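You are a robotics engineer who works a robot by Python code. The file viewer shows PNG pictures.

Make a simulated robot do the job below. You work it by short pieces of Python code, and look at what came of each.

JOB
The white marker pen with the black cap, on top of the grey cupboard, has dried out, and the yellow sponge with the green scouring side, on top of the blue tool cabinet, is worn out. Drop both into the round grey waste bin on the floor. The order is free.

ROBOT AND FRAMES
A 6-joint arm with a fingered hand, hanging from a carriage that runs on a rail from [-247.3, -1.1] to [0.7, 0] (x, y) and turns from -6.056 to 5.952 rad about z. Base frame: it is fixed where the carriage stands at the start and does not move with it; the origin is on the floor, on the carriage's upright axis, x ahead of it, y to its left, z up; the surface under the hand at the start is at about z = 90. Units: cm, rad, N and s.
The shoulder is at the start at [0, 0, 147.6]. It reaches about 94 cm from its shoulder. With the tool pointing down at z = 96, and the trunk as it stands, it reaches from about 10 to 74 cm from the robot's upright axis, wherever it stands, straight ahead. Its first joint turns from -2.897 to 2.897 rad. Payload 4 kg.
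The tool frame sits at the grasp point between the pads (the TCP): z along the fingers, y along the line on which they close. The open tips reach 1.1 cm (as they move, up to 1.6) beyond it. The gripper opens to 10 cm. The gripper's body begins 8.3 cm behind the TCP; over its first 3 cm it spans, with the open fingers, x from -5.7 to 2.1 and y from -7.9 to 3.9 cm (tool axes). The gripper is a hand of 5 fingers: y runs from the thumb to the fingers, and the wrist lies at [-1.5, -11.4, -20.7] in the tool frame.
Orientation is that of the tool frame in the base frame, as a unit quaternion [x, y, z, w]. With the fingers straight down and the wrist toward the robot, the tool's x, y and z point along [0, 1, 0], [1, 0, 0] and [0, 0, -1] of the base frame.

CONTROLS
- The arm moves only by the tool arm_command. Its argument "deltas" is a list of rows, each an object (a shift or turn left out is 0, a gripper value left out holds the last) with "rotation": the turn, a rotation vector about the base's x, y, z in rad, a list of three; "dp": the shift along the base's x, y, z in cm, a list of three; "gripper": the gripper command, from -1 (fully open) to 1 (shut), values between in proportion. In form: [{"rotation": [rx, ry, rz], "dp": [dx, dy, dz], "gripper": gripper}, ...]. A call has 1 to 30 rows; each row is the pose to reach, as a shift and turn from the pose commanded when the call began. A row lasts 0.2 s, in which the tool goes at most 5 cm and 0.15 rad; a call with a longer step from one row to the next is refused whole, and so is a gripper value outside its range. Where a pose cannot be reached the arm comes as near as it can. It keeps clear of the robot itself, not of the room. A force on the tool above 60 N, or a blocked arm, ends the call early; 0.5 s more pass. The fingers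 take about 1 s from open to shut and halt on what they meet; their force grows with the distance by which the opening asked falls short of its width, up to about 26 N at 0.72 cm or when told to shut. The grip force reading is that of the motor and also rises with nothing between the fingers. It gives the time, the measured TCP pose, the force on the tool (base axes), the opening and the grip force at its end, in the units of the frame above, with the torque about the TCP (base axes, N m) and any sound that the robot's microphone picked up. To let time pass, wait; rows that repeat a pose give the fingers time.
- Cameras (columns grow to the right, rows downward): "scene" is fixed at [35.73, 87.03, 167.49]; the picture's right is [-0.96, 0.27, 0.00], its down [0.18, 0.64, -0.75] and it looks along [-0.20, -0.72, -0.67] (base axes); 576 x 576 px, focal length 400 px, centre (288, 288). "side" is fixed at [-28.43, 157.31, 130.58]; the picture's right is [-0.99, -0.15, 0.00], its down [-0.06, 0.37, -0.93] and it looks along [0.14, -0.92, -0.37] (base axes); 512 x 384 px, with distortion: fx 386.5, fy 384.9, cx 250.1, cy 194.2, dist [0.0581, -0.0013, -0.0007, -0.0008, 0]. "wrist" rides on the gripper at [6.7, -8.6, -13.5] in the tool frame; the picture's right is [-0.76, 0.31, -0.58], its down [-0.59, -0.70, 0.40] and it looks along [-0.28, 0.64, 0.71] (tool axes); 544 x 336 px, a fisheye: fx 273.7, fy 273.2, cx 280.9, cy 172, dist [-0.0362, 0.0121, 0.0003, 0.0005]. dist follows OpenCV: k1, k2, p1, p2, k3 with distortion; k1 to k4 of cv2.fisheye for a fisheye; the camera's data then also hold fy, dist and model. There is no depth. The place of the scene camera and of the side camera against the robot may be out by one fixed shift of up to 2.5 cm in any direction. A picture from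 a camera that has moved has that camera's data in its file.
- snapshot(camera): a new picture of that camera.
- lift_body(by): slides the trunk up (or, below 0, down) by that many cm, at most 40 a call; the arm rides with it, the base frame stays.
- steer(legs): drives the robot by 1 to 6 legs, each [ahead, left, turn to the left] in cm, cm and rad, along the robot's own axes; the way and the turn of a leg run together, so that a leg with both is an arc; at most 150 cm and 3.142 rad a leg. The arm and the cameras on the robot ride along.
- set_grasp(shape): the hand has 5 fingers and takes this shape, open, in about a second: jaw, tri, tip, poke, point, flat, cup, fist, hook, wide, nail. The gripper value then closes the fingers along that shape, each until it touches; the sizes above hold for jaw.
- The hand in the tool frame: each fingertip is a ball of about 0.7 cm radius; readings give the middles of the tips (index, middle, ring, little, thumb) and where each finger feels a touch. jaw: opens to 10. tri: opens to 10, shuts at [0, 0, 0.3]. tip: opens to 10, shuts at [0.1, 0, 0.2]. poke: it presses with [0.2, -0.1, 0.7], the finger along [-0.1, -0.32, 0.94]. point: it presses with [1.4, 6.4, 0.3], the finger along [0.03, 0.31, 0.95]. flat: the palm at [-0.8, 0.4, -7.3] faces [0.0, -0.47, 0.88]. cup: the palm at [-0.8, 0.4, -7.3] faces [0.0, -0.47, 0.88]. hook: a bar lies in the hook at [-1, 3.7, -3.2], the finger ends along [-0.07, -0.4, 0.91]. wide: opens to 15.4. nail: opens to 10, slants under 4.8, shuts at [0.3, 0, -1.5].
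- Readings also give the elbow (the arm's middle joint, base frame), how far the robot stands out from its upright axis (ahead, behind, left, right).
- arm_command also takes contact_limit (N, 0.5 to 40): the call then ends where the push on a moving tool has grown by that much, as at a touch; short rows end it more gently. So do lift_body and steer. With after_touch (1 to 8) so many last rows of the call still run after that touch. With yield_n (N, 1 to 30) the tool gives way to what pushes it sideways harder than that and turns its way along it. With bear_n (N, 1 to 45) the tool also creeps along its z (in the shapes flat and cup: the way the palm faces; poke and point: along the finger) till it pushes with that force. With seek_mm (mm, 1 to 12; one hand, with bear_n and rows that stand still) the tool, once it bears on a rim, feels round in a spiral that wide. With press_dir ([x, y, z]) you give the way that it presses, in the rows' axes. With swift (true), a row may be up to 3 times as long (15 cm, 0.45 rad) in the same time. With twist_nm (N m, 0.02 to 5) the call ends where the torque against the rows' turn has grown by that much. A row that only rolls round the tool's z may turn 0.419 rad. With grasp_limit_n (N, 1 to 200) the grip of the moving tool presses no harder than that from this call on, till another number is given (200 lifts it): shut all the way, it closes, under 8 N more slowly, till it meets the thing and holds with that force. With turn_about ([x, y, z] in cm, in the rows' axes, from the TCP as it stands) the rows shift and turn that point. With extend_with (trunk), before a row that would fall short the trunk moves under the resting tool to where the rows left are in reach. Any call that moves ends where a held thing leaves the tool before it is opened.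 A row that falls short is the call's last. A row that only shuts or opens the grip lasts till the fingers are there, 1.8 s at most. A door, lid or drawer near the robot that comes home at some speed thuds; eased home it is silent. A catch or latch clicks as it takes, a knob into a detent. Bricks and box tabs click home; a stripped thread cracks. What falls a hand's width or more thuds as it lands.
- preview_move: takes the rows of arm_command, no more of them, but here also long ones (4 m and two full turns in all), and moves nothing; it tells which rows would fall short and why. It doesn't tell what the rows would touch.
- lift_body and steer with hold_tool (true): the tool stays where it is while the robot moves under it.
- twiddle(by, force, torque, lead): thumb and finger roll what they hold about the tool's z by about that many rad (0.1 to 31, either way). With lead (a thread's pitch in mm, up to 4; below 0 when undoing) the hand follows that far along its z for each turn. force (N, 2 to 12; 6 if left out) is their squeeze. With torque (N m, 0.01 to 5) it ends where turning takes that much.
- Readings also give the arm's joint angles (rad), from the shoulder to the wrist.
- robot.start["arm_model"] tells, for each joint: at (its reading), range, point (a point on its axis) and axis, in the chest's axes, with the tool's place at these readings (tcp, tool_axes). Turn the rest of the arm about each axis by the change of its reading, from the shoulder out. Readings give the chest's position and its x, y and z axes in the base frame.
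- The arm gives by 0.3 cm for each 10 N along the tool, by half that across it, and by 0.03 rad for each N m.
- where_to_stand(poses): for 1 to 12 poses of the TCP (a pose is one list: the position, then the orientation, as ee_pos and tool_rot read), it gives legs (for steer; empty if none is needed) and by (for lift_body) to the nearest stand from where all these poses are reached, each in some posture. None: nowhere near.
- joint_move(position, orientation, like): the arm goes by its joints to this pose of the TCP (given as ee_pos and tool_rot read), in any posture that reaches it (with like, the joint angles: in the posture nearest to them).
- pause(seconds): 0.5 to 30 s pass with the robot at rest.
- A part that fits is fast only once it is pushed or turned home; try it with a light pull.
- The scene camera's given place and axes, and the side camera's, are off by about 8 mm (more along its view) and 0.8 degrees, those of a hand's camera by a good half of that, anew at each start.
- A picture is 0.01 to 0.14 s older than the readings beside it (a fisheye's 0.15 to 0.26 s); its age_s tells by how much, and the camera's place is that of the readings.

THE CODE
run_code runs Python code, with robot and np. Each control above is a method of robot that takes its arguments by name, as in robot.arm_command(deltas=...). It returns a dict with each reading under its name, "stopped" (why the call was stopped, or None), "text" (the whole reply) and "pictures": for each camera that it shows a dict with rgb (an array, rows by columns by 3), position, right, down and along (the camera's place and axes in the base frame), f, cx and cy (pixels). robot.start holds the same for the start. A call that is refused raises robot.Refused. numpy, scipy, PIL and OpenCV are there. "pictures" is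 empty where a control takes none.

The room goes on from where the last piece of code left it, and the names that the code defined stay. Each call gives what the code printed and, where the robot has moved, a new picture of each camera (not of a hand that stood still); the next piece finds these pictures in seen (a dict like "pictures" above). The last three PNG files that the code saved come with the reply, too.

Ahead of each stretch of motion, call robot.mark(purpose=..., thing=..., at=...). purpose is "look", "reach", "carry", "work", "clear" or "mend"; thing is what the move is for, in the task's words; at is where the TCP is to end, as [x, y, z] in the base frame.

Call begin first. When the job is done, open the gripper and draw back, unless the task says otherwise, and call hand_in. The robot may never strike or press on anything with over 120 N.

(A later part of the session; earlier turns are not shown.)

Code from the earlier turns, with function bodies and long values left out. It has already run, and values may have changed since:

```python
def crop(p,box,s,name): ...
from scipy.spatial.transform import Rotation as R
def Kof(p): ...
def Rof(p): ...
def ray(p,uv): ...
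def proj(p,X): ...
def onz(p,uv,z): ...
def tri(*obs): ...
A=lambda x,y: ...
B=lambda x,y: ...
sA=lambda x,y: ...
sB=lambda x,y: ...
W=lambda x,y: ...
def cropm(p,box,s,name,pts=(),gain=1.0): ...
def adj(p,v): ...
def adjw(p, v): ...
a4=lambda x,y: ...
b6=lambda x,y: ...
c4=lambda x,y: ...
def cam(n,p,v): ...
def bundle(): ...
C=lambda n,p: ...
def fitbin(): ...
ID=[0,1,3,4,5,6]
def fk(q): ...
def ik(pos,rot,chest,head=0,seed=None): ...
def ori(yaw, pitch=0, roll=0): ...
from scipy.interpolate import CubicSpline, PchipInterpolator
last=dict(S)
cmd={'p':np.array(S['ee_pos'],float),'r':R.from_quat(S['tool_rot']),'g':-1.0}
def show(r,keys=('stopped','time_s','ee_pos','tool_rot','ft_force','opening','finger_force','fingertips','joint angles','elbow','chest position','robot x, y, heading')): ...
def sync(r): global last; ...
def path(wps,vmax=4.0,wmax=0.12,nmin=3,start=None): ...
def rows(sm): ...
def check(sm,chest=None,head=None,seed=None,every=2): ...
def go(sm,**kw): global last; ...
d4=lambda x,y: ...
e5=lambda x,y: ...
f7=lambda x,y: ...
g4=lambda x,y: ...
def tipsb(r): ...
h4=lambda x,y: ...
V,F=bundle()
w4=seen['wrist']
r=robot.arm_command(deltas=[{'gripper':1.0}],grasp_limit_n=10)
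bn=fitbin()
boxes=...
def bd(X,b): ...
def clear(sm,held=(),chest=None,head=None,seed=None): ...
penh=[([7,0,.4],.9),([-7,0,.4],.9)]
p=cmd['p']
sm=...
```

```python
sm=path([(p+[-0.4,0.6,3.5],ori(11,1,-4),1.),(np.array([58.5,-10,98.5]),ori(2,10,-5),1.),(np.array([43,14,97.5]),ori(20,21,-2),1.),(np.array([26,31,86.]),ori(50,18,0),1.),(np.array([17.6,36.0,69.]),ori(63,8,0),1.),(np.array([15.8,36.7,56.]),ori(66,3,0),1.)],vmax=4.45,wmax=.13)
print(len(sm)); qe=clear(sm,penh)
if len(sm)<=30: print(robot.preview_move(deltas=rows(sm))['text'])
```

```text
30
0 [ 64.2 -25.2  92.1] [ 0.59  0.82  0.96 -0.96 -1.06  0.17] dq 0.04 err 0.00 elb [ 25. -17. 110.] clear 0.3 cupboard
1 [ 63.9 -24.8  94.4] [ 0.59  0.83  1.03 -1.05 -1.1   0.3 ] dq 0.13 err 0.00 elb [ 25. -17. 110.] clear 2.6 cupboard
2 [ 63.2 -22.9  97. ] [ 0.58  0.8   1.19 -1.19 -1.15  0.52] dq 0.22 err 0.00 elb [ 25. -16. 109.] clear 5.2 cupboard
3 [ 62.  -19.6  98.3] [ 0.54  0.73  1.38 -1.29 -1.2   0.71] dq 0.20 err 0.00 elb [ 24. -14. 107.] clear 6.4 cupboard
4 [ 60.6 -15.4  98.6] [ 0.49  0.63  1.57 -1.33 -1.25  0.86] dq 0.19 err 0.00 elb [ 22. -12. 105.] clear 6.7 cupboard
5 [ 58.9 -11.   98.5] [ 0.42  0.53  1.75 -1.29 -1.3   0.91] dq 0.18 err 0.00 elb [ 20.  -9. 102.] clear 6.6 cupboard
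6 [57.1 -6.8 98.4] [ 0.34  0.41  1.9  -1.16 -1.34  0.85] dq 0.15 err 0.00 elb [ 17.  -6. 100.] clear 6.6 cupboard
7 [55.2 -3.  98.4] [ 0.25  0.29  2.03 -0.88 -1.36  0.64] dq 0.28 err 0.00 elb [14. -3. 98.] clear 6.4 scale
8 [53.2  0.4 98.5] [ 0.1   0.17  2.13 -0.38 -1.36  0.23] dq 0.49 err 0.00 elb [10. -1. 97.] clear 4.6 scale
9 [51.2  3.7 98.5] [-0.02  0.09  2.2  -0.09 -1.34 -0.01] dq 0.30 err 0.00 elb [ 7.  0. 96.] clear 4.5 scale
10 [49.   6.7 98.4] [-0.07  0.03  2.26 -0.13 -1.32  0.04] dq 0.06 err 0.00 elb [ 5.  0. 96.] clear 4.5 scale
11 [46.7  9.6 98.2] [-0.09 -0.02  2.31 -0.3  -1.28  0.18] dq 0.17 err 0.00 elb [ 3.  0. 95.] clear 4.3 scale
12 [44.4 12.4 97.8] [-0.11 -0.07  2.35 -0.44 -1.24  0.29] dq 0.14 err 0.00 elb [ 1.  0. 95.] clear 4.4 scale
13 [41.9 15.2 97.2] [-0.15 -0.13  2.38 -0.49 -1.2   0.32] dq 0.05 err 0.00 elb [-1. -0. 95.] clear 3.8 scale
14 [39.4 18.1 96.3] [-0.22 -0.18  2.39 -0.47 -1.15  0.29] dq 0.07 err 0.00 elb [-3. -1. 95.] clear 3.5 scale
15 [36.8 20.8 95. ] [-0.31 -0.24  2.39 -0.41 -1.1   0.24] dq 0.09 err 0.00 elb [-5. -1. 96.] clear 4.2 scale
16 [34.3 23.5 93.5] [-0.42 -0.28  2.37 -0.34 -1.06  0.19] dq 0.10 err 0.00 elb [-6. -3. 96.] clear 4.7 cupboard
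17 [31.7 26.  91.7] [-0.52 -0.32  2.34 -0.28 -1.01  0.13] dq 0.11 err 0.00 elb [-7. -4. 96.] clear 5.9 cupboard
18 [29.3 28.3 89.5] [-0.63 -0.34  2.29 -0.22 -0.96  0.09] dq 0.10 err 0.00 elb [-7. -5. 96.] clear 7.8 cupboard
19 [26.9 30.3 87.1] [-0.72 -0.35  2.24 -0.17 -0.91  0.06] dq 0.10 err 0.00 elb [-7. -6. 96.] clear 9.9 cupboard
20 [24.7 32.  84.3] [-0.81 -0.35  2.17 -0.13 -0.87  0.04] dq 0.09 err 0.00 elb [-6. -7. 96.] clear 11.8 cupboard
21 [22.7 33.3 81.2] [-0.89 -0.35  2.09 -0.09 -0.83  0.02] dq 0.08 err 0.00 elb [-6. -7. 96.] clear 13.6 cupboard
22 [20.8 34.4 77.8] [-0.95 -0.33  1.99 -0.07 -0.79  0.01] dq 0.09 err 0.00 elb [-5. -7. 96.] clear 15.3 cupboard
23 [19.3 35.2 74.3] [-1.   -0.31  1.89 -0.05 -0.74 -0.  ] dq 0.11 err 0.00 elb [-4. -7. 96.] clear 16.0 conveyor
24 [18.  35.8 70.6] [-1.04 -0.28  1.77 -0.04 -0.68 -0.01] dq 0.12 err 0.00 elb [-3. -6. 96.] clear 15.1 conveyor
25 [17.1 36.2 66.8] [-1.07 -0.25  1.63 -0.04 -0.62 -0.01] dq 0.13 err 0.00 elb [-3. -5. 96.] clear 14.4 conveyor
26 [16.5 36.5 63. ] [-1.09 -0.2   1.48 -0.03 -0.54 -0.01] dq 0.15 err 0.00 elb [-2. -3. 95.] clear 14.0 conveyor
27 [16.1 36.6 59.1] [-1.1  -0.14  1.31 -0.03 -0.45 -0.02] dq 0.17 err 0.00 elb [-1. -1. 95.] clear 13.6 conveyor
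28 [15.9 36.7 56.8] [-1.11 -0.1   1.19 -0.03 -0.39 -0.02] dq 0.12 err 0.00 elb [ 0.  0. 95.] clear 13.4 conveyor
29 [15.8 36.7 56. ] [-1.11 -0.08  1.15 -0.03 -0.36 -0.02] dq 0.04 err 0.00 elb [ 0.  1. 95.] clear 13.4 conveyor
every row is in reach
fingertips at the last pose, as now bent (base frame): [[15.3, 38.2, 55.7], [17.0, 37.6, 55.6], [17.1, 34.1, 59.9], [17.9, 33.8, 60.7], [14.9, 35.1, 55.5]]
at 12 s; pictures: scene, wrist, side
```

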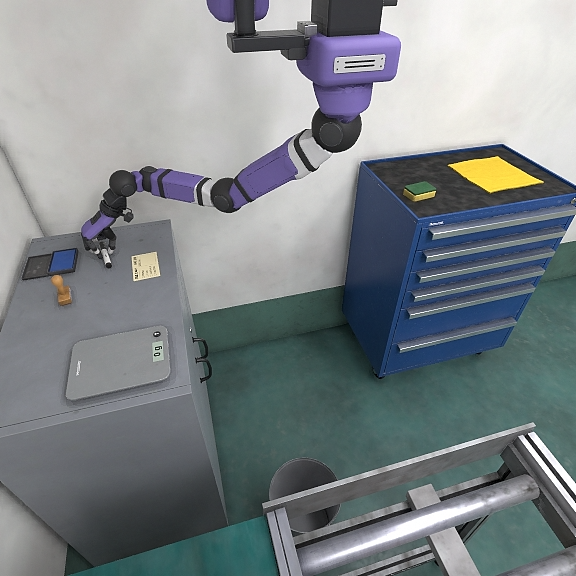

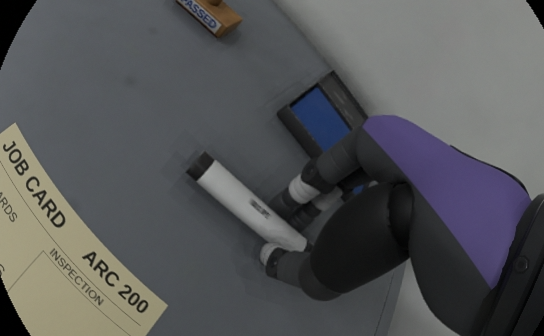

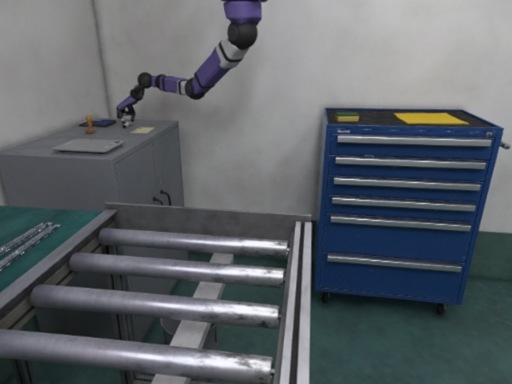

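```python
robot.mark(purpose='carry',thing='white marker pen with the black cap',at=[15.8,36.7,28.0])
sm=path([(p+[-0.3,0.3,2.5],ori(12.5,1,-4),1.),(p+[-1.3,1.8,6.2],ori(9,5,-5),1.)],vmax=2.0)
r=go(sm)
```

```text
time_s: 14.1
ee_pos: [62.74, -23.28, 97.31]
tool_rot: [0.652, 0.756, 0.004, 0.06]
ft_force: [0.5, 0.3, -1.0]
moment: [0.01, -0.02, -0.04]
opening: 1.39
finger_force: 9.7
shape: tri
fingertips: [[0.78, 1.18, 0.3], [-0.93, 0.95, 0.38], [-2.24, -2.03, -5.4], [-3.16, -1.65, -6.17], [-0.06, -1.59, 0.23]]
touch: [[0.85, 0.71, 0.32], [-0.87, 0.5, 0.32], -, -, [-0.04, -0.97, 0.29]]
joint angles: [0.595, 0.763, 0.0, 1.255, -1.185, -1.122, 0.51]
elbow: [23.71, -15.67, 108.18]
joints allow a turn about the tool's z of: [0.349, -0.698]
trunk travel left (down, up): [-27.9, 32.1]
robot x, y, heading: [-0.32, 0.23, 0.005]
stands out: [67.3, 10.0, 9.8, 35.5]
chest position: [0.05, 0.07, 132.61]
chest axes: [[1.0, 0.0, -0.0001], [0.0, 1.0, 0.0001], [0.0001, -0.0001, 1.0]]
at 14 s; pictures: scene, wrist, side
```

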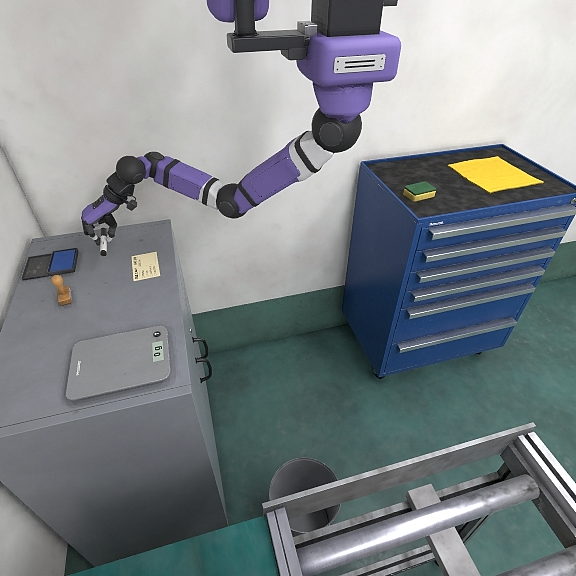

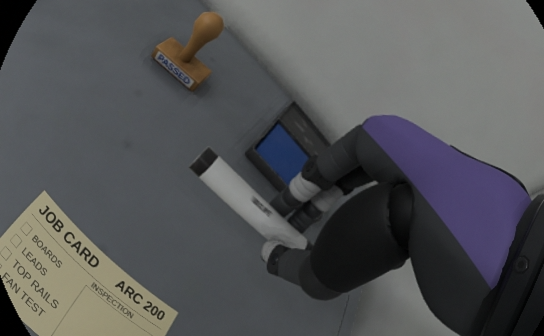

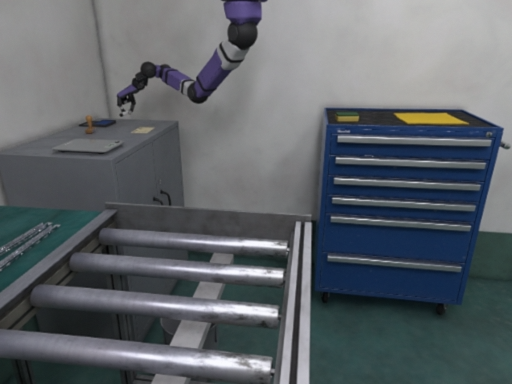

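```python
def jpath(qs,chest=None,head=None,g=(1.,1.),vmax=4.3,wmax=.12,jmax=.2):
    chest=np.array(last['chest position'] if chest is None else chest,float)
    if head is None: a=last['chest axes'][0]; head=np.arctan2(a[1],a[0])
    H=R.from_euler('z',head); qs=np.array(qs)
    def pose(q): a,b,_=fk(q); return H.apply(a)+chest,H*R.from_matrix(b)
    d=[max(np.linalg.norm(pose(a)[0]-pose(b)[0])/vmax,np.abs(a-b).max()/jmax) for a,b in zip(qs,qs[1:])]
    s=np.r_[0,np.cumsum(d)]; f=CubicSpline(s,qs,bc_type='natural')
    ts=np.linspace(0,s[-1],200); Q=f(ts); PP=[pose(q) for q in Q]
    L=np.r_[0,np.cumsum([max(np.linalg.norm(a[0]-b[0])/vmax,(a[1]*b[1].inv()).magnitude()/wmax,np.abs(u-v).max()/jmax) for a,b,u,v in zip(PP,PP[1:],Q,Q[1:])])]
    n=int(np.ceil(L[-1]+2.5)); k=np.arange(n)+.5; v=np.minimum(1,np.minimum(k,n-k)/2.5); u=np.cumsum(v)/v.sum()
    return [(*pose(f(np.interp(x*L[-1],L,ts))),float(g[0]+(g[1]-g[0])*x)) for x in u]
chest=np.array(last['chest position']); qn=ik(cmd['p'],cmd['r'],chest,0,last['joint angles'])[0]
qA=ik([47,11,99.5],ori(17,22,0),chest,0,[-.1,0,0,2.3,-.3,-1.2,.2])[0]
qB=ik([26,31,87],ori(52,18,0),chest,0,[-.7,-.3,0,2.2,-.2,-.9,0])[0]
qE=ik([15.8,36.7,56],ori(66,3,0),chest,0,[-1.1,-.1,0,1.1,0,-.3,0])[0]
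sm=jpath([qn,qA,qB,qE]); print(len(sm)); clear(sm,penh)
if len(sm)<=30: print(robot.preview_move(deltas=rows(sm))['text'])
```

```text
27
0 [ 62.8 -22.6  97.5] [ 0.59  0.75  1.28 -1.19 -1.12  0.52] dq 0.02 err 0.00 elb [ 23. -16. 108.] clear 5.6 cupboard
1 [ 62.3 -20.1  97.7] [ 0.56  0.7   1.39 -1.21 -1.13  0.59] dq 0.11 err 0.00 elb [ 23. -14. 107.] clear 5.8 cupboard
2 [ 61.1 -16.   98.1] [ 0.51  0.61  1.56 -1.25 -1.16  0.7 ] dq 0.17 err 0.00 elb [ 21. -12. 104.] clear 6.2 cupboard
3 [ 59.6 -12.   98.6] [ 0.47  0.53  1.71 -1.27 -1.18  0.79] dq 0.15 err 0.00 elb [ 20. -10. 102.] clear 6.7 cupboard
4 [57.9 -8.1 98.9] [ 0.42  0.45  1.85 -1.28 -1.19  0.86] dq 0.14 err 0.00 elb [ 18.  -8. 101.] clear 7.1 cupboard
5 [56.1 -4.3 99.2] [ 0.36  0.38  1.97 -1.28 -1.2   0.91] dq 0.12 err 0.00 elb [ 16.  -6. 100.] clear 7.5 cupboard
6 [54.1 -0.5 99.4] [ 0.31  0.31  2.07 -1.27 -1.21  0.94] dq 0.10 err 0.00 elb [14. -4. 98.] clear 6.0 scale
7 [52.   3.2 99.6] [ 0.25  0.24  2.16 -1.25 -1.21  0.95] dq 0.09 err 0.00 elb [12. -3. 97.] clear 5.8 scale
8 [49.8  6.8 99.6] [ 0.18  0.18  2.23 -1.21 -1.21  0.94] dq 0.07 err 0.00 elb [10. -2. 97.] clear 5.9 scale
9 [47.4 10.4 99.5] [ 0.11  0.11  2.29 -1.15 -1.2   0.91] dq 0.07 err 0.00 elb [ 8. -1. 96.] clear 5.9 scale
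10 [44.9 13.8 99.3] [ 0.04  0.05  2.34 -1.09 -1.19  0.86] dq 0.08 err 0.00 elb [ 6. -0. 96.] clear 5.7 scale
11 [42.3 17.2 98.9] [-0.05 -0.02  2.37 -1.   -1.17  0.79] dq 0.08 err 0.00 elb [ 3.  0. 95.] clear 5.2 scale
12 [39.5 20.3 98.2] [-0.14 -0.08  2.4  -0.91 -1.15  0.7 ] dq 0.10 err 0.00 elb [ 1.  0. 95.] clear 4.8 scale
13 [36.5 23.2 97.3] [-0.24 -0.15  2.41 -0.8  -1.12  0.6 ] dq 0.11 err 0.00 elb [-2. -0. 95.] clear 5.3 scale
14 [33.5 25.8 95.7] [-0.35 -0.21  2.4  -0.68 -1.08  0.47] dq 0.12 err 0.00 elb [-4. -1. 96.] clear 6.2 cupboard
15 [30.6 28.  93.5] [-0.47 -0.27  2.37 -0.55 -1.04  0.35] dq 0.13 err 0.00 elb [-5. -3. 96.] clear 7.1 cupboard
16 [28.1 29.7 90.5] [-0.58 -0.31  2.31 -0.42 -0.98  0.22] dq 0.12 err 0.00 elb [-6. -4. 96.] clear 8.7 cupboard
17 [26. 31. 87.] [-0.68 -0.34  2.23 -0.31 -0.93  0.12] dq 0.11 err 0.00 elb [-7. -5. 96.] clear 10.5 cupboard
18 [24.4 32.1 83.2] [-0.76 -0.34  2.14 -0.23 -0.86  0.05] dq 0.10 err 0.00 elb [-6. -6. 96.] clear 11.9 cupboard
19 [23.1 33.  79.3] [-0.83 -0.33  2.03 -0.17 -0.8  -0.  ] dq 0.11 err 0.00 elb [-6. -6. 96.] clear 13.0 cupboard
20 [22.  33.9 75.3] [-0.89 -0.31  1.91 -0.13 -0.73 -0.03] dq 0.12 err 0.00 elb [-5. -6. 96.] clear 14.0 cupboard
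21 [20.9 34.8 71.2] [-0.94 -0.28  1.77 -0.09 -0.66 -0.05] dq 0.13 err 0.00 elb [-4. -5. 96.] clear 15.0 cupboard
22 [19.8 35.5 67.2] [-0.99 -0.24  1.63 -0.07 -0.59 -0.05] dq 0.14 err 0.00 elb [-3. -4. 96.] clear 15.2 conveyor
23 [18.6 36.2 63.1] [-1.03 -0.19  1.47 -0.05 -0.52 -0.05] dq 0.16 err 0.00 elb [-2. -3. 95.] clear 14.4 conveyor
24 [17.1 36.6 59.1] [-1.07 -0.14  1.3  -0.04 -0.44 -0.04] dq 0.17 err 0.00 elb [-1. -1. 95.] clear 13.7 conveyor
25 [16.1 36.7 56.8] [-1.1  -0.1   1.19 -0.03 -0.38 -0.03] dq 0.11 err 0.00 elb [ 0.  0. 95.] clear 13.4 conveyor
26 [15.8 36.7 56. ] [-1.11 -0.08  1.15 -0.03 -0.36 -0.02] dq 0.04 err 0.00 elb [ 0.  1. 95.] clear 13.4 conveyor
every row is in reach
fingertips at the last pose, as now bent (base frame): [[15.4, 38.3, 55.7], [16.9, 37.4, 55.6], [16.8, 33.8, 61.2], [17.7, 33.8, 62.0], [15.0, 35.4, 55.6]]
at 14 s; pictures: scene, wrist, side
```

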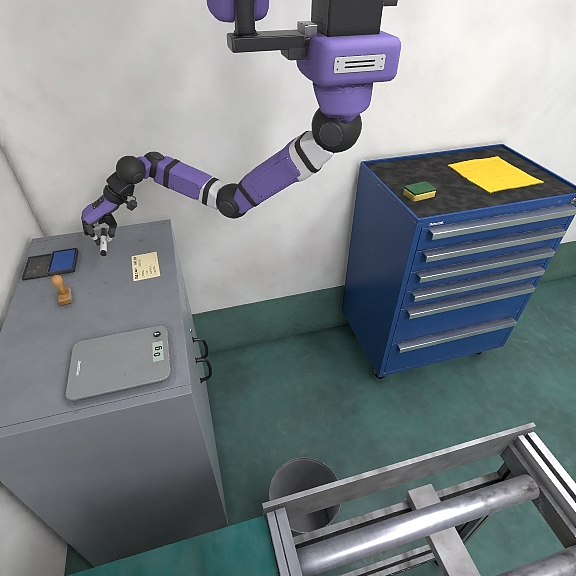

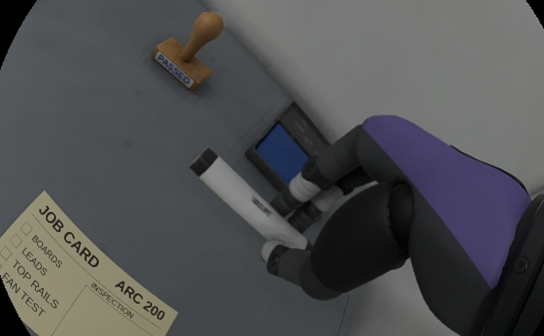

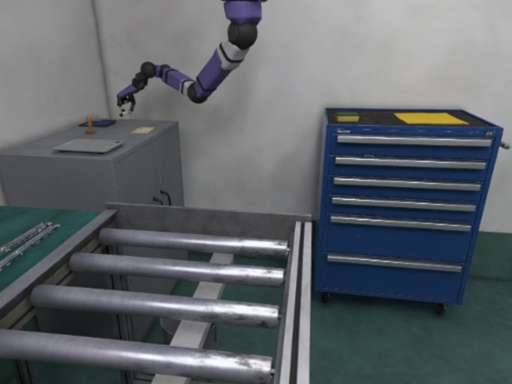

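```python
r=go(sm)
```

```text
time_s: 20.0
ee_pos: [15.55, 36.67, 55.85]
tool_rot: [0.208, 0.978, 0.023, 0.004]
ft_force: [-0.1, 0.6, -0.2]
moment: [-0.01, 0.01, 0.0]
opening: 0.95
finger_force: 10.1
shape: tri
fingertips: [[0.87, 1.07, 0.25], [-0.76, 1.05, 0.27], [-2.24, -1.96, -5.45], [-3.22, -1.6, -6.31], [0.1, -1.63, 0.29]]
touch: [[0.87, 0.63, 0.21], [-0.81, 0.52, 0.36], -, -, [0.02, -1.05, 0.32]]
joint angles: [-1.114, -0.082, 0.0, 1.141, -0.026, -0.365, -0.017]
elbow: [0.35, 0.63, 95.3]
joints allow a turn about the tool's z of: [1.396, -1.222]
trunk travel left (down, up): [-27.9, 32.1]
robot x, y, heading: [-0.32, 0.23, 0.005]
stands out: [26.5, 9.5, 40.7, 10.4]
chest position: [0.06, 0.07, 132.61]
chest axes: [[1.0, 0.0, 0.0], [0.0, 1.0, 0.0001], [0.0, -0.0001, 1.0]]
at 20 s; pictures: scene, wrist, side
```

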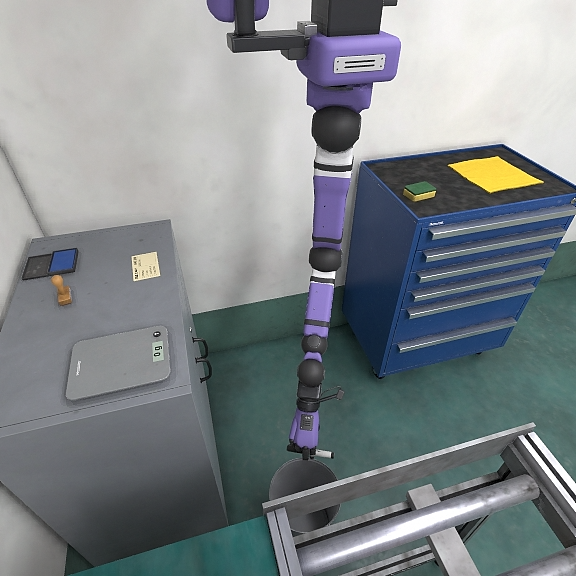

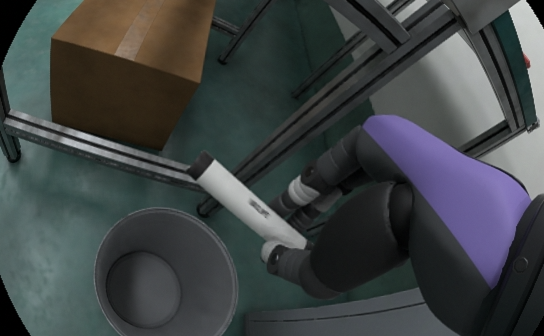

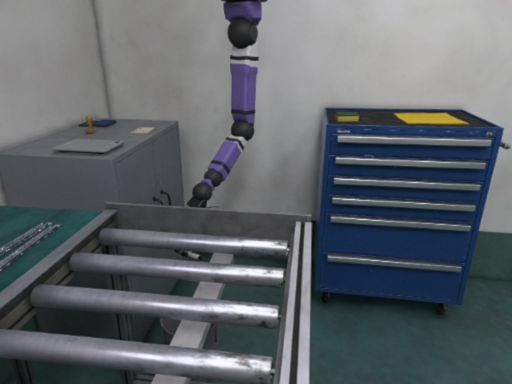

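```python
w5=seen['wrist']; cw=C('wrist',w5)
ring=lambda c,z,r:[[c[0]+r*np.cos(a),c[1]+r*np.sin(a),z] for a in np.linspace(0,6.28,24)]
cropm(cw,(60,170,280,336),5,'a.png',ring(bn,bn[2],bn[3])+[[*cmd['p'][:2],bn[2]]],1.7)
```

```text
at 20 s; pictures: a.png
```

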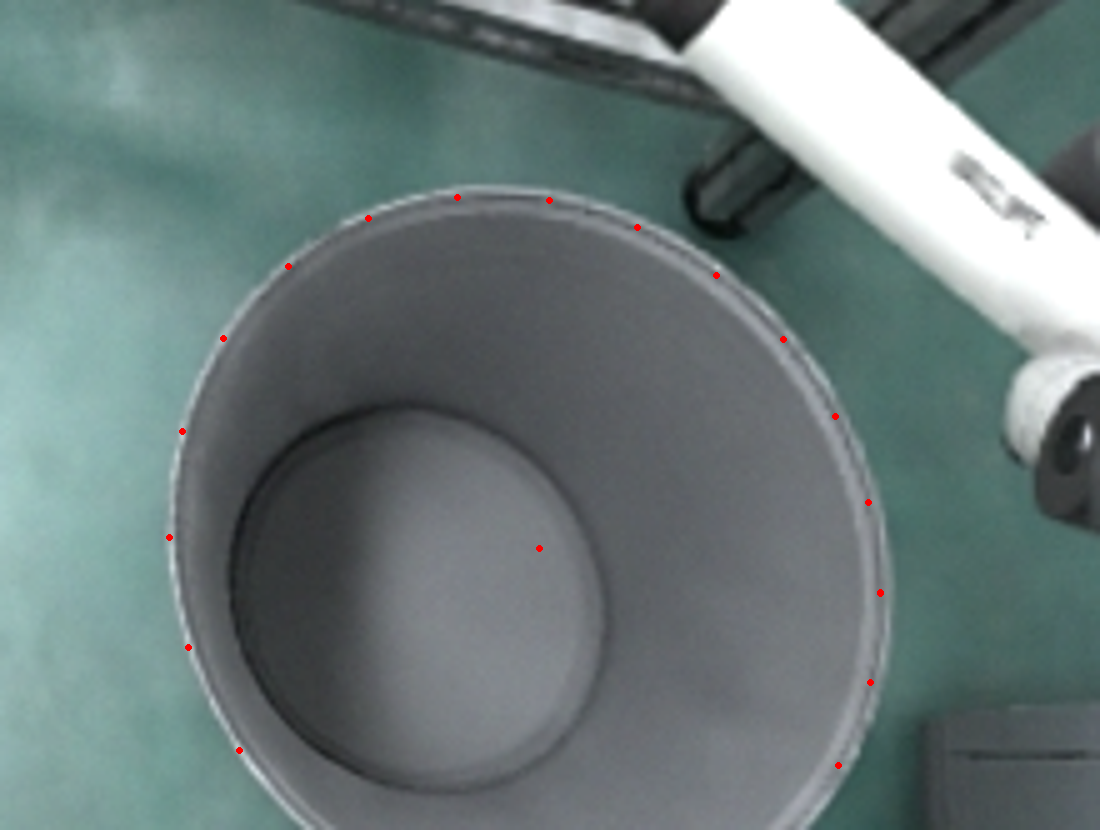

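```python
r=robot.lift_body(by=-27.5); sync(r); show(r)
```

```text
time_s: 23.9
ee_pos: [15.54, 36.8, 28.44]
tool_rot: [0.208, 0.978, 0.023, 0.004]
ft_force: [-1.0, 0.5, 0.5]
moment: [0.01, 0.0, 0.01]
opening: 0.95
finger_force: 10.1
shape: tri
fingertips: [[0.87, 1.07, 0.25], [-0.76, 1.05, 0.27], [-2.24, -1.96, -5.45], [-3.22, -1.6, -6.31], [0.1, -1.63, 0.29]]
touch: [[0.82, 0.63, 0.28], [-0.71, 0.52, 0.43], -, -, [-0.02, -1.07, 0.32]]
joint angles: [-1.115, -0.079, 0.0, 1.134, -0.026, -0.361, -0.017]
elbow: [0.46, 0.76, 68.01]
trunk travel left (down, up): [-0.4, 59.6]
robot x, y, heading: [-0.32, 0.23, 0.005]
stands out: [26.5, 9.5, 40.8, 10.4]
chest position: [-0.01, 0.04, 105.23]
chest axes: [[1.0, 0.0, 0.0001], [0.0, 1.0, 0.0002], [-0.0001, -0.0002, 1.0]]
at 24 s; pictures: scene, wrist, side
```

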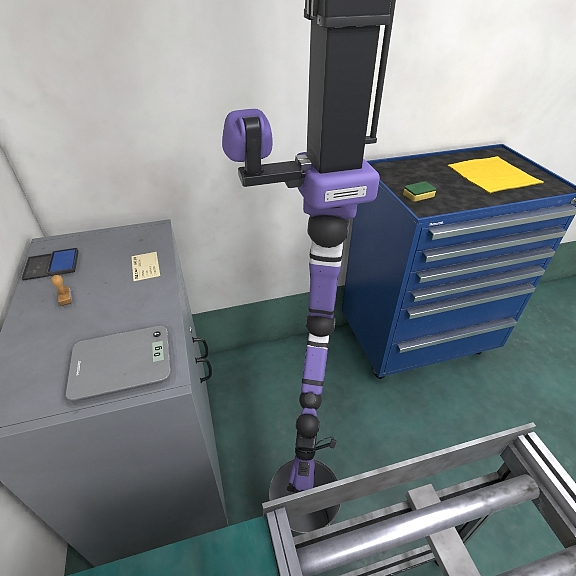

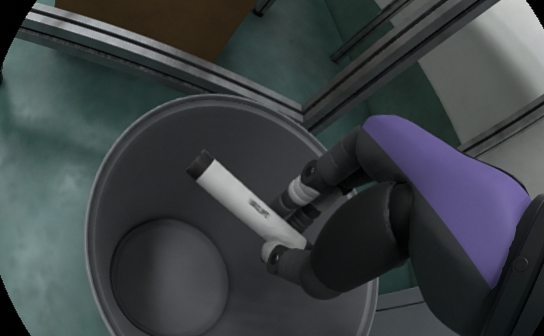

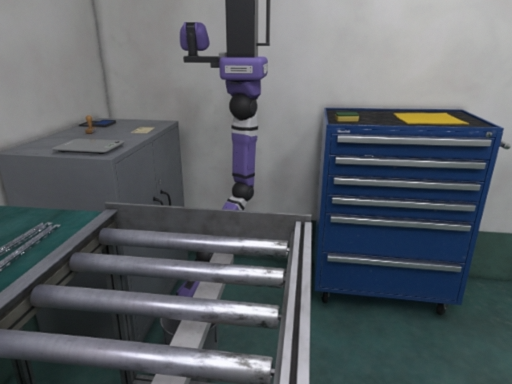

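```python
robot.mark(purpose='clear',thing='white marker pen with the black cap',at=[15.6,36.7,28.4])
r=robot.arm_command(deltas=[{'gripper':-1.0}]); cmd['g']=-1.0; sync(r); show(r)
```

```text
time_s: 25.7
ee_pos: [15.53, 36.78, 28.41]
tool_rot: [0.208, 0.978, 0.023, 0.004]
ft_force: [-0.4, 0.0, 0.6]
mean force: [-0.18, -0.02, -0.05]
moment: [0.01, -0.02, -0.01]
opening: 9.97
finger_force: 0.0
shape: tri
fingertips: [[0.85, 5.61, 0.01], [-0.77, 5.68, 0.4], [-2.38, -1.65, -4.16], [-3.3, -1.6, -4.94], [-0.02, -5.73, 0.32]]
joint angles: [-1.115, -0.079, 0.0, 1.133, -0.026, -0.36, -0.017]
elbow: [0.46, 0.76, 68.01]
joints allow a turn about the tool's z of: [1.396, -1.222]
trunk travel left (down, up): [-0.4, 59.6]
robot x, y, heading: [-0.32, 0.23, 0.005]
stands out: [26.5, 9.5, 43.3, 10.4]
chest position: [-0.02, 0.02, 105.23]
chest axes: [[1.0, 0.0, 0.0], [0.0, 1.0, 0.0], [0.0, 0.0, 1.0]]
heard: thud
at 26 s; pictures: scene, wrist, side
```

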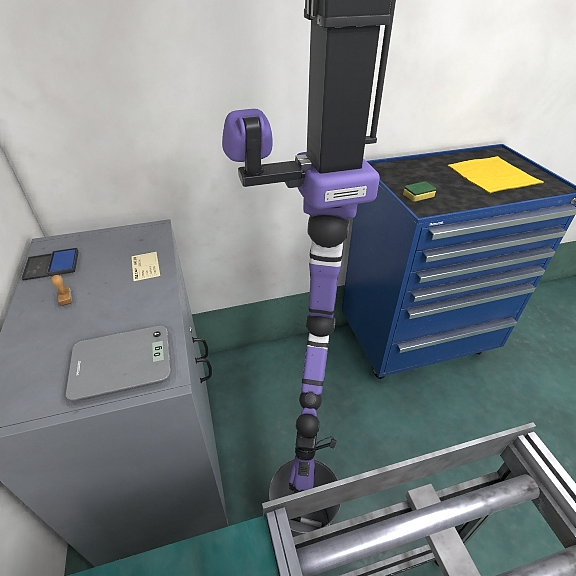

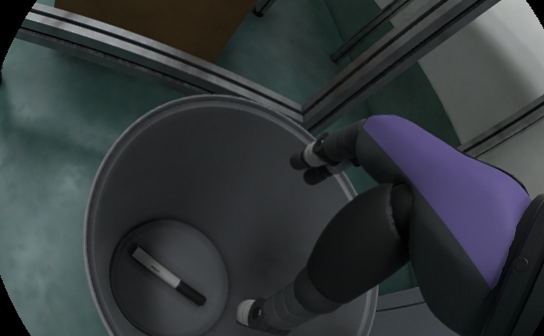

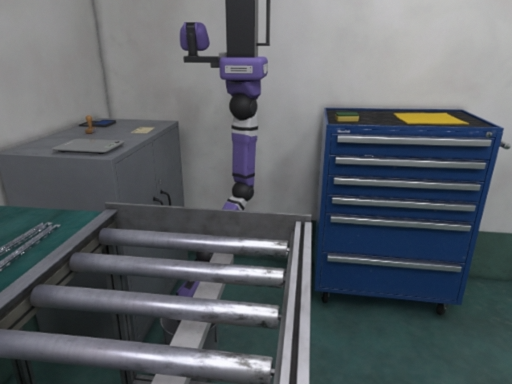

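```python
SP=np.array([-43.5,-23.6,97.8])
for cx in (0,-10,-20,-30,-40,-50):
  for ro in (0,-8):
    out=[]
    for dz in (0,6,12):
        best=None
        for sd_ in ([-.3,0.3,0,1.2,-1,-.9,-.5],[-1.2,-0.5,0,1.8,-.2,-.9,0]):
            q,e,P=ik(SP+[0,0,dz],ori(280.5,0,ro),np.array([cx,0,164.]),head=np.pi,seed=sd_)
            if best is None or e<best[1]-1e-3: best=(q,e,P)
        out.append('%s e%.1f'%(best[0][ID],best[1]))
    print(cx,ro,*out,'elb',best[2][3].round(0))
s=robot.snapshot(camera='scene'); cropm(s['pictures']['scene'],(385,165,455,215),14,'a.png')
s=robot.snapshot(camera='side'); cropm(s['pictures']['side'],(320,100,375,132),16,'b.png',gain=1.4);
```

```text
0 0 [-0.13  0.63  0.41 -1.02 -0.79 -0.79] e0.0 [-0.11  0.56  0.76 -1.33 -0.9  -0.4 ] e0.0 [-0.12  0.62  0.83 -1.47 -0.92 -0.21] e2.3 elb [-24.  -3. 136.]
0 -8 [-0.12  0.46  0.75 -1.05 -0.79 -0.76] e0.0 [-0.1   0.43  1.   -1.3  -0.89 -0.44] e0.0 [-0.11  0.45  1.15 -1.47 -0.92 -0.2 ] e1.6 elb [-19.  -2. 132.]
-10 0 [-0.14  0.26  1.05 -1.28 -0.89 -0.42] e0.0 [-0.15  0.25  1.24 -1.47 -0.93 -0.15] e1.6 [-0.19  0.21  1.43 -1.47 -0.94 -0.03] e5.9 elb [-21.  -2. 128.]
-10 -8 [-0.14  0.14  1.22 -1.19 -0.86 -0.54] e0.0 [-0.12  0.16  1.42 -1.46 -0.91 -0.21] e0.0 [-0.17  0.12  1.6  -1.47 -0.93 -0.08] e3.8 elb [-18.  -1. 128.]
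-20 0 [-0.18 -0.01  1.41 -1.35 -0.91 -0.29] e0.0 [-0.21 -0.04  1.62 -1.47 -0.93 -0.06] e2.3 [-0.27 -0.09  1.82 -1.47 -0.95  0.08] e5.9 elb [-20.  -0. 127.]
-20 -8 [-0.19 -0.12  1.53 -1.19 -0.87 -0.48] e0.0 [-0.18 -0.1   1.73 -1.47 -0.92 -0.14] e0.1 [-0.24 -0.14  1.92 -1.47 -0.95 -0.  ] e3.5 elb [-18.   0. 127.]
-30 0 [-0.28 -0.27  1.66 -1.24 -0.89 -0.29] e0.0 [-0.29 -0.27  1.87 -1.47 -0.93  0.01] e0.8 [-0.38 -0.32  2.07 -1.47 -0.96  0.17] e3.9 elb [-22.   3. 128.]
-30 -8 [-0.34 -0.38  1.74 -1.01 -0.82 -0.52] e0.0 [-0.29 -0.37  1.95 -1.29 -0.91 -0.22] e0.0 [-0.33 -0.36  2.15 -1.47 -0.96  0.07] e1.5 elb [-21.   3. 128.]
-40 0 [-0.64 -0.51  1.82 -0.87 -0.78 -0.33] e0.0 [-0.55 -0.53  2.03 -1.13 -0.9  -0.09] e0.0 [-0.52 -0.48  2.23 -1.47 -0.97  0.29] e0.4 elb [-28.   7. 129.]
-40 -8 [-0.96 -0.58  1.87 -0.46 -0.67 -0.43] e0.0 [-0.88 -0.63  2.09 -0.61 -0.82 -0.34] e0.0 [-0.72 -0.62  2.28 -0.94 -0.97 -0.11] e0.0 elb [-26.  12. 132.]
-50 0 [-1.84 -0.59  1.88  0.06 -0.65  0.03] e0.0 [-1.85 -0.64  2.1   0.08 -0.81  0.02] e0.0 [-1.88 -0.66  2.29  0.14 -0.98 -0.01] e0.0 elb [-56.  19. 132.]
-50 -8 [-2.35 -0.56  1.86  0.6  -0.7   0.02] e0.0 [-2.44 -0.6   2.07  0.78 -0.85 -0.12] e0.0 [-2.58 -0.57  2.27  1.16 -0.97 -0.41] e0.0 elb [-64.   9. 131.]
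at 26 s; pictures: a.png, b.png
```

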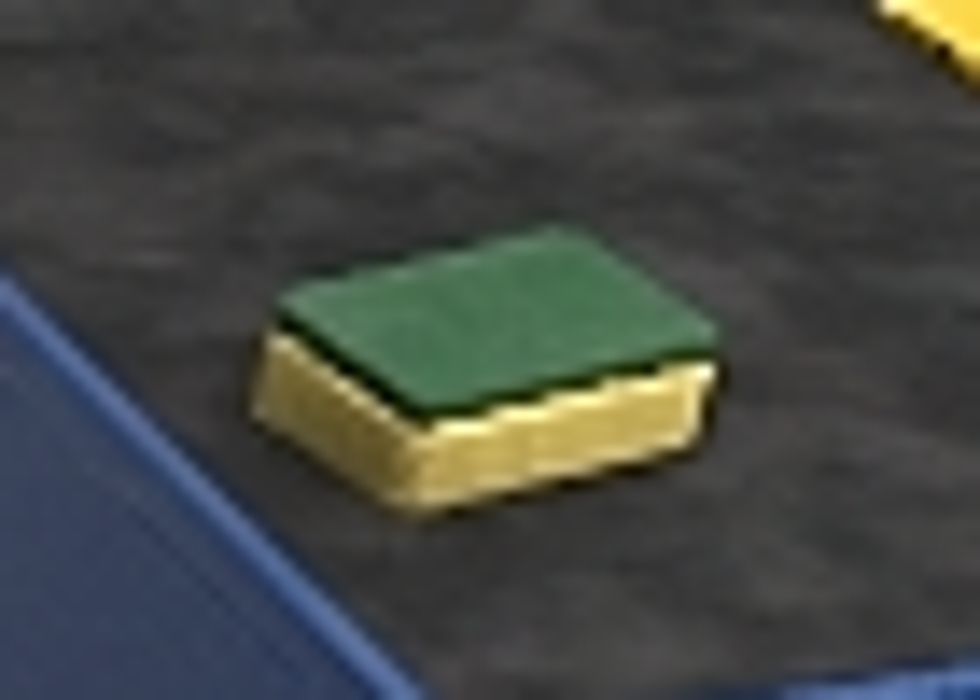

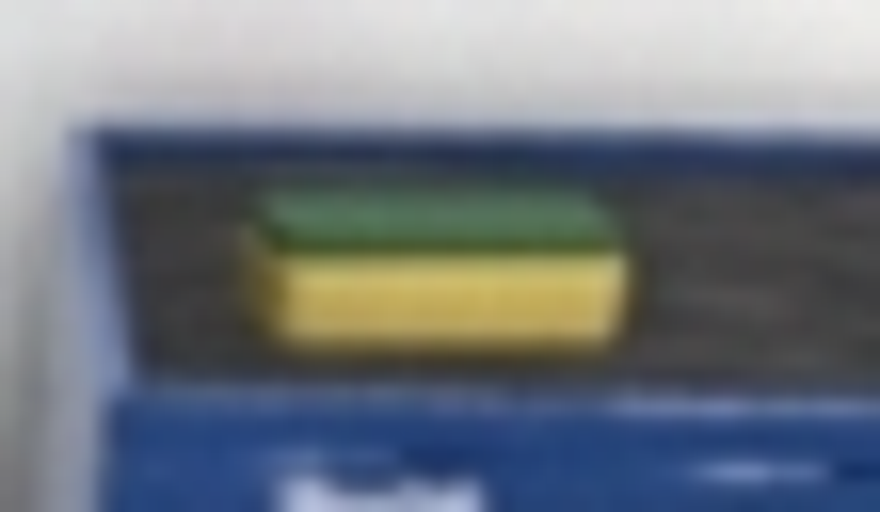

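```python
robot.mark(purpose='reach',thing='yellow sponge with the green scouring side',at=[-43.5,-23.6,97.8])
r=robot.lift_body(by=40); print(r['stopped'],r['ee_pos'])
if r['stopped'] is None:
    r=robot.lift_body(by=19); print(r['stopped'],r['ee_pos'])
if r['stopped'] is None:
    r=robot.steer(legs=[[0,0,1.25]])
sync(r); show(r)
```

```text
None [15.62, 36.68, 68.32]
None [15.72, 36.68, 87.31]
time_s: 37.2
ee_pos: [-29.63, 26.51, 87.35]
tool_rot: [-0.4, 0.916, 0.021, -0.01]
ft_force: [-0.3, -0.3, 0.0]
moment: [0.02, 0.01, -0.02]
opening: 9.98
finger_force: 0.0
shape: tri
fingertips: [[0.85, 5.61, 0.01], [-0.76, 5.74, 0.43], [-2.38, -1.65, -4.16], [-3.3, -1.6, -4.94], [-0.02, -5.73, 0.32]]
joint angles: [-1.117, -0.087, 0.0, 1.159, -0.024, -0.377, -0.016]
elbow: [-0.49, 0.17, 126.42]
trunk travel left (down, up): [-59.1, 0.9]
robot x, y, heading: [0.17, 0.04, 1.243]
stands out: [26.5, 9.5, 43.3, 10.4]
chest position: [0.06, 0.0, 163.87]
chest axes: [[0.3225, 0.9466, 0.0], [-0.9466, 0.3225, 0.0], [0.0, 0.0, 1.0]]
at 37 s; pictures: scene, wrist, side
```

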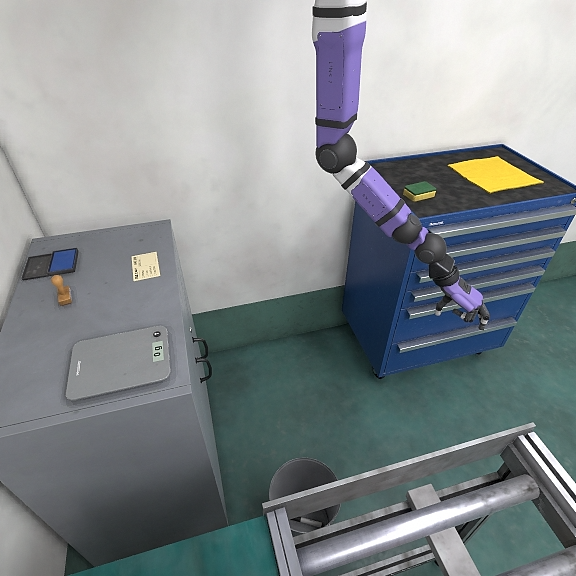

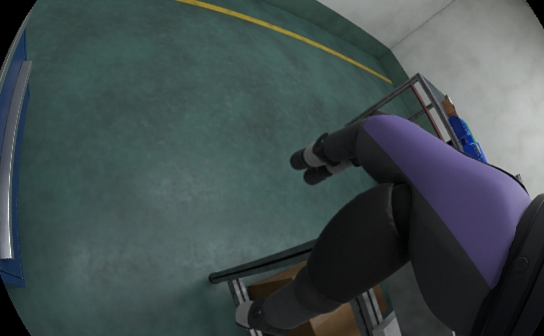

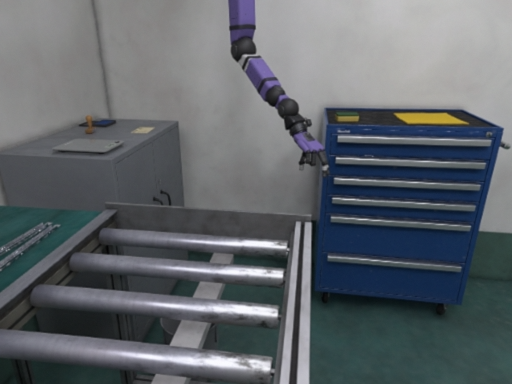

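```python
boxes['sponge']=([-48.8,-28,96],[-38.2,-19.3,99.8])
chest=np.array(last['chest position']); a=last['chest axes'][0]; head=np.arctan2(a[1],a[0])
qn=ik(cmd['p'],cmd['r'],chest,head,last['joint angles'])[0]
Rsp=ori(280.5,0,-7)
qE,e,_=ik([-42.8,-23.3,105.0],Rsp,chest,head,[-2.0,.45,0,1.0,-1.3,-.9,-.4]); print(qE,e)
qA,e,_=ik([-44,2,105.5],ori(208,4,-6),chest,head,[-1.6,0.1,0,1.5,-.6,-.9,-.2]); print(qA,e)
sm=jpath([qn,qA,qE],g=(-1,-1),wmax=.135); print(len(sm)); clear(sm)
if len(sm)<=30: print(robot.preview_move(deltas=rows(sm))['text'])
```

```text
[-1.99  0.43  0.    1.06 -1.39 -0.9  -0.34] 4.0335025091802506e-13
[-1.5  -0.04  0.    1.69 -0.83 -0.91 -0.07] 2.3141812609459785e-14
22
0 [-30.3  26.2  87.8] [-1.12 -0.09  1.17 -0.04 -0.39 -0.02] dq 0.02 err 0.00 elb [ -0.   0. 127.] clear 17.8 cabinet
1 [-32.   25.1  89.3] [-1.14 -0.1   1.23 -0.09 -0.43 -0.01] dq 0.05 err 0.00 elb [ -0.   0. 127.] clear 17.2 cabinet
2 [-34.7  23.1  91.8] [-1.17 -0.11  1.32 -0.17 -0.49 -0.01] dq 0.09 err 0.00 elb [  0.  -0. 127.] clear 16.3 cabinet
3 [-37.1  20.8  94.5] [-1.2  -0.12  1.4  -0.25 -0.56 -0.01] dq 0.09 err 0.00 elb [  0.  -0. 127.] clear 15.8 cabinet
4 [-39.   18.2  97.1] [-1.24 -0.12  1.49 -0.34 -0.63 -0.01] dq 0.09 err 0.00 elb [  1.  -0. 127.] clear 15.7 cabinet
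5 [-40.5  15.4  99.6] [-1.28 -0.12  1.57 -0.43 -0.69 -0.01] dq 0.09 err 0.00 elb [  1.  -1. 127.] clear 16.0 cabinet
6 [-41.5  12.6 101.6] [-1.31 -0.12  1.63 -0.52 -0.75 -0.01] dq 0.09 err 0.00 elb [  1.  -0. 127.] clear 16.0 cabinet
7 [-42.3  10.  103.2] [-1.36 -0.11  1.67 -0.6  -0.8  -0.02] dq 0.08 err 0.00 elb [  0.  -0. 127.] clear 14.3 cabinet
8 [-42.9   7.4 104.4] [-1.4  -0.1   1.7  -0.68 -0.84 -0.03] dq 0.08 err 0.00 elb [ -0.   0. 127.] clear 11.8 cabinet
9 [-43.4   4.9 105.1] [-1.44 -0.07  1.71 -0.75 -0.88 -0.04] dq 0.07 err 0.00 elb [ -1.   0. 127.] clear 9.7 cabinet
10 [-43.9   2.5 105.5] [-1.49 -0.05  1.7  -0.82 -0.9  -0.06] dq 0.07 err 0.00 elb [ -2.   1. 127.] clear 8.1 cabinet
11 [-44.4   0.  105.5] [-1.54 -0.01  1.67 -0.89 -0.92 -0.08] dq 0.07 err 0.00 elb [ -3.   1. 127.] clear 7.1 cabinet
12 [-44.8  -2.5 105.4] [-1.59  0.03  1.63 -0.95 -0.93 -0.11] dq 0.06 err 0.00 elb [ -5.   1. 127.] clear 6.8 cabinet
13 [-45.2  -5.  105.2] [-1.64  0.07  1.57 -1.01 -0.94 -0.13] dq 0.06 err 0.00 elb [ -6.   2. 127.] clear 6.5 cabinet
14 [-45.4  -7.6 104.9] [-1.69  0.12  1.51 -1.07 -0.94 -0.16] dq 0.06 err 0.00 elb [ -8.   2. 127.] clear 6.1 cabinet
15 [-45.5 -10.3 104.6] [-1.74  0.17  1.44 -1.13 -0.94 -0.19] dq 0.07 err 0.00 elb [-10.   2. 128.] clear 4.6 sponge
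16 [-45.4 -13.  104.5] [-1.79  0.22  1.37 -1.18 -0.93 -0.22] dq 0.07 err 0.00 elb [-12.   1. 129.] clear 3.6 sponge
17 [-45.  -15.7 104.4] [-1.85  0.28  1.29 -1.24 -0.93 -0.25] dq 0.08 err 0.00 elb [-14.   1. 129.] clear 3.5 sponge
18 [-44.5 -18.5 104.5] [-1.9   0.33  1.21 -1.29 -0.92 -0.28] dq 0.08 err 0.00 elb [-16.   0. 130.] clear 3.6 sponge
19 [-43.6 -21.2 104.7] [-1.95  0.39  1.12 -1.35 -0.91 -0.31] dq 0.08 err 0.00 elb [-17.  -1. 131.] clear 3.8 sponge
20 [-43.  -22.8 104.9] [-1.98  0.42  1.07 -1.38 -0.91 -0.33] dq 0.05 err 0.00 elb [-18.  -2. 131.] clear 4.3 sponge
21 [-42.8 -23.3 105. ] [-1.99  0.43  1.06 -1.39 -0.9  -0.34] dq 0.02 err 0.00 elb [-19.  -2. 132.] clear 4.6 sponge
every row is in reach
fingertips at the last pose, as now bent (base frame): [[-41.0, -28.6, 104.9], [-42.7, -29.0, 104.8], [-45.1, -21.9, 109.4], [-45.8, -22.2, 110.3], [-44.0, -17.6, 104.7]]
at 37 s; pictures: scene, wrist, side
```

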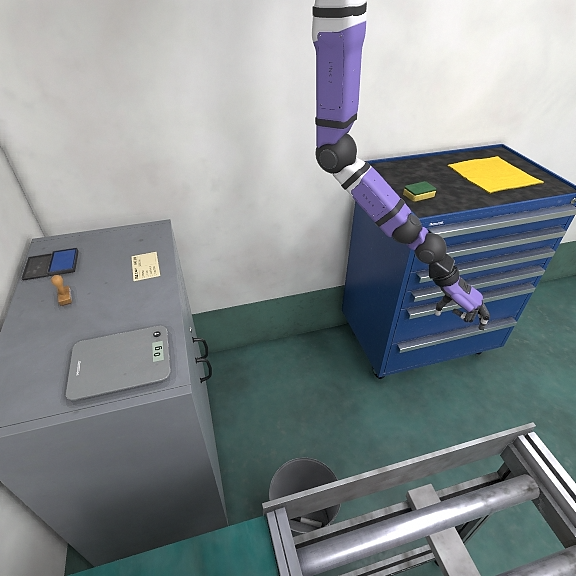

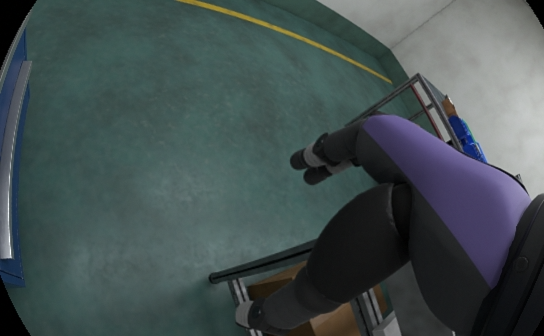

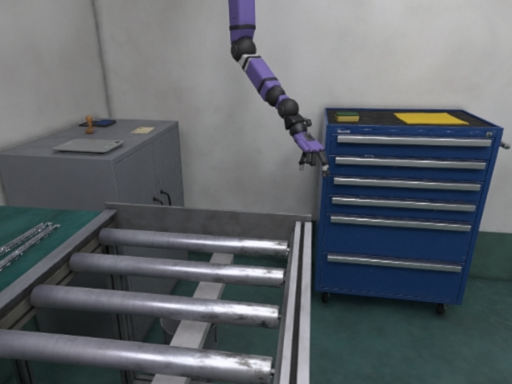

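```python
r=go(sm); w6=r['pictures'].get('wrist') or robot.snapshot(camera='wrist')['pictures']['wrist']
cropm(C('wrist',w6),(100,110,360,336),5,'a.png',[F[k] for k in('sp FL','sp FR','sp BL','sp BR','sp FL bot','cab FL','cab BL')],1.5);
```

```text
time_s: 42.0
ee_pos: [-42.96, -23.34, 104.89]
tool_rot: [0.994, 0.091, -0.062, 0.008]
ft_force: [0.5, 0.5, 0.2]
moment: [0.05, 0.02, 0.01]
opening: 9.98
finger_force: 0.0
shape: tri
fingertips: [[0.85, 5.61, 0.01], [-0.76, 5.74, 0.43], [-2.38, -1.65, -4.16], [-3.3, -1.6, -4.94], [-0.02, -5.73, 0.32]]
joint angles: [-1.991, 0.429, 0.0, 1.054, -1.388, -0.899, -0.344]
elbow: [-18.72, -1.71, 131.69]
joints allow a turn about the tool's z of: [2.443, -0.175]
trunk travel left (down, up): [-59.1, 0.9]
robot x, y, heading: [0.17, 0.04, 1.241]
stands out: [26.5, 42.7, 44.5, 10.5]
chest position: [0.06, 0.0, 163.87]
chest axes: [[0.3233, 0.9463, 0.0], [-0.9463, 0.3233, 0.0], [0.0, 0.0, 1.0]]
at 42 s; pictures: scene, wrist, side, a.png
```

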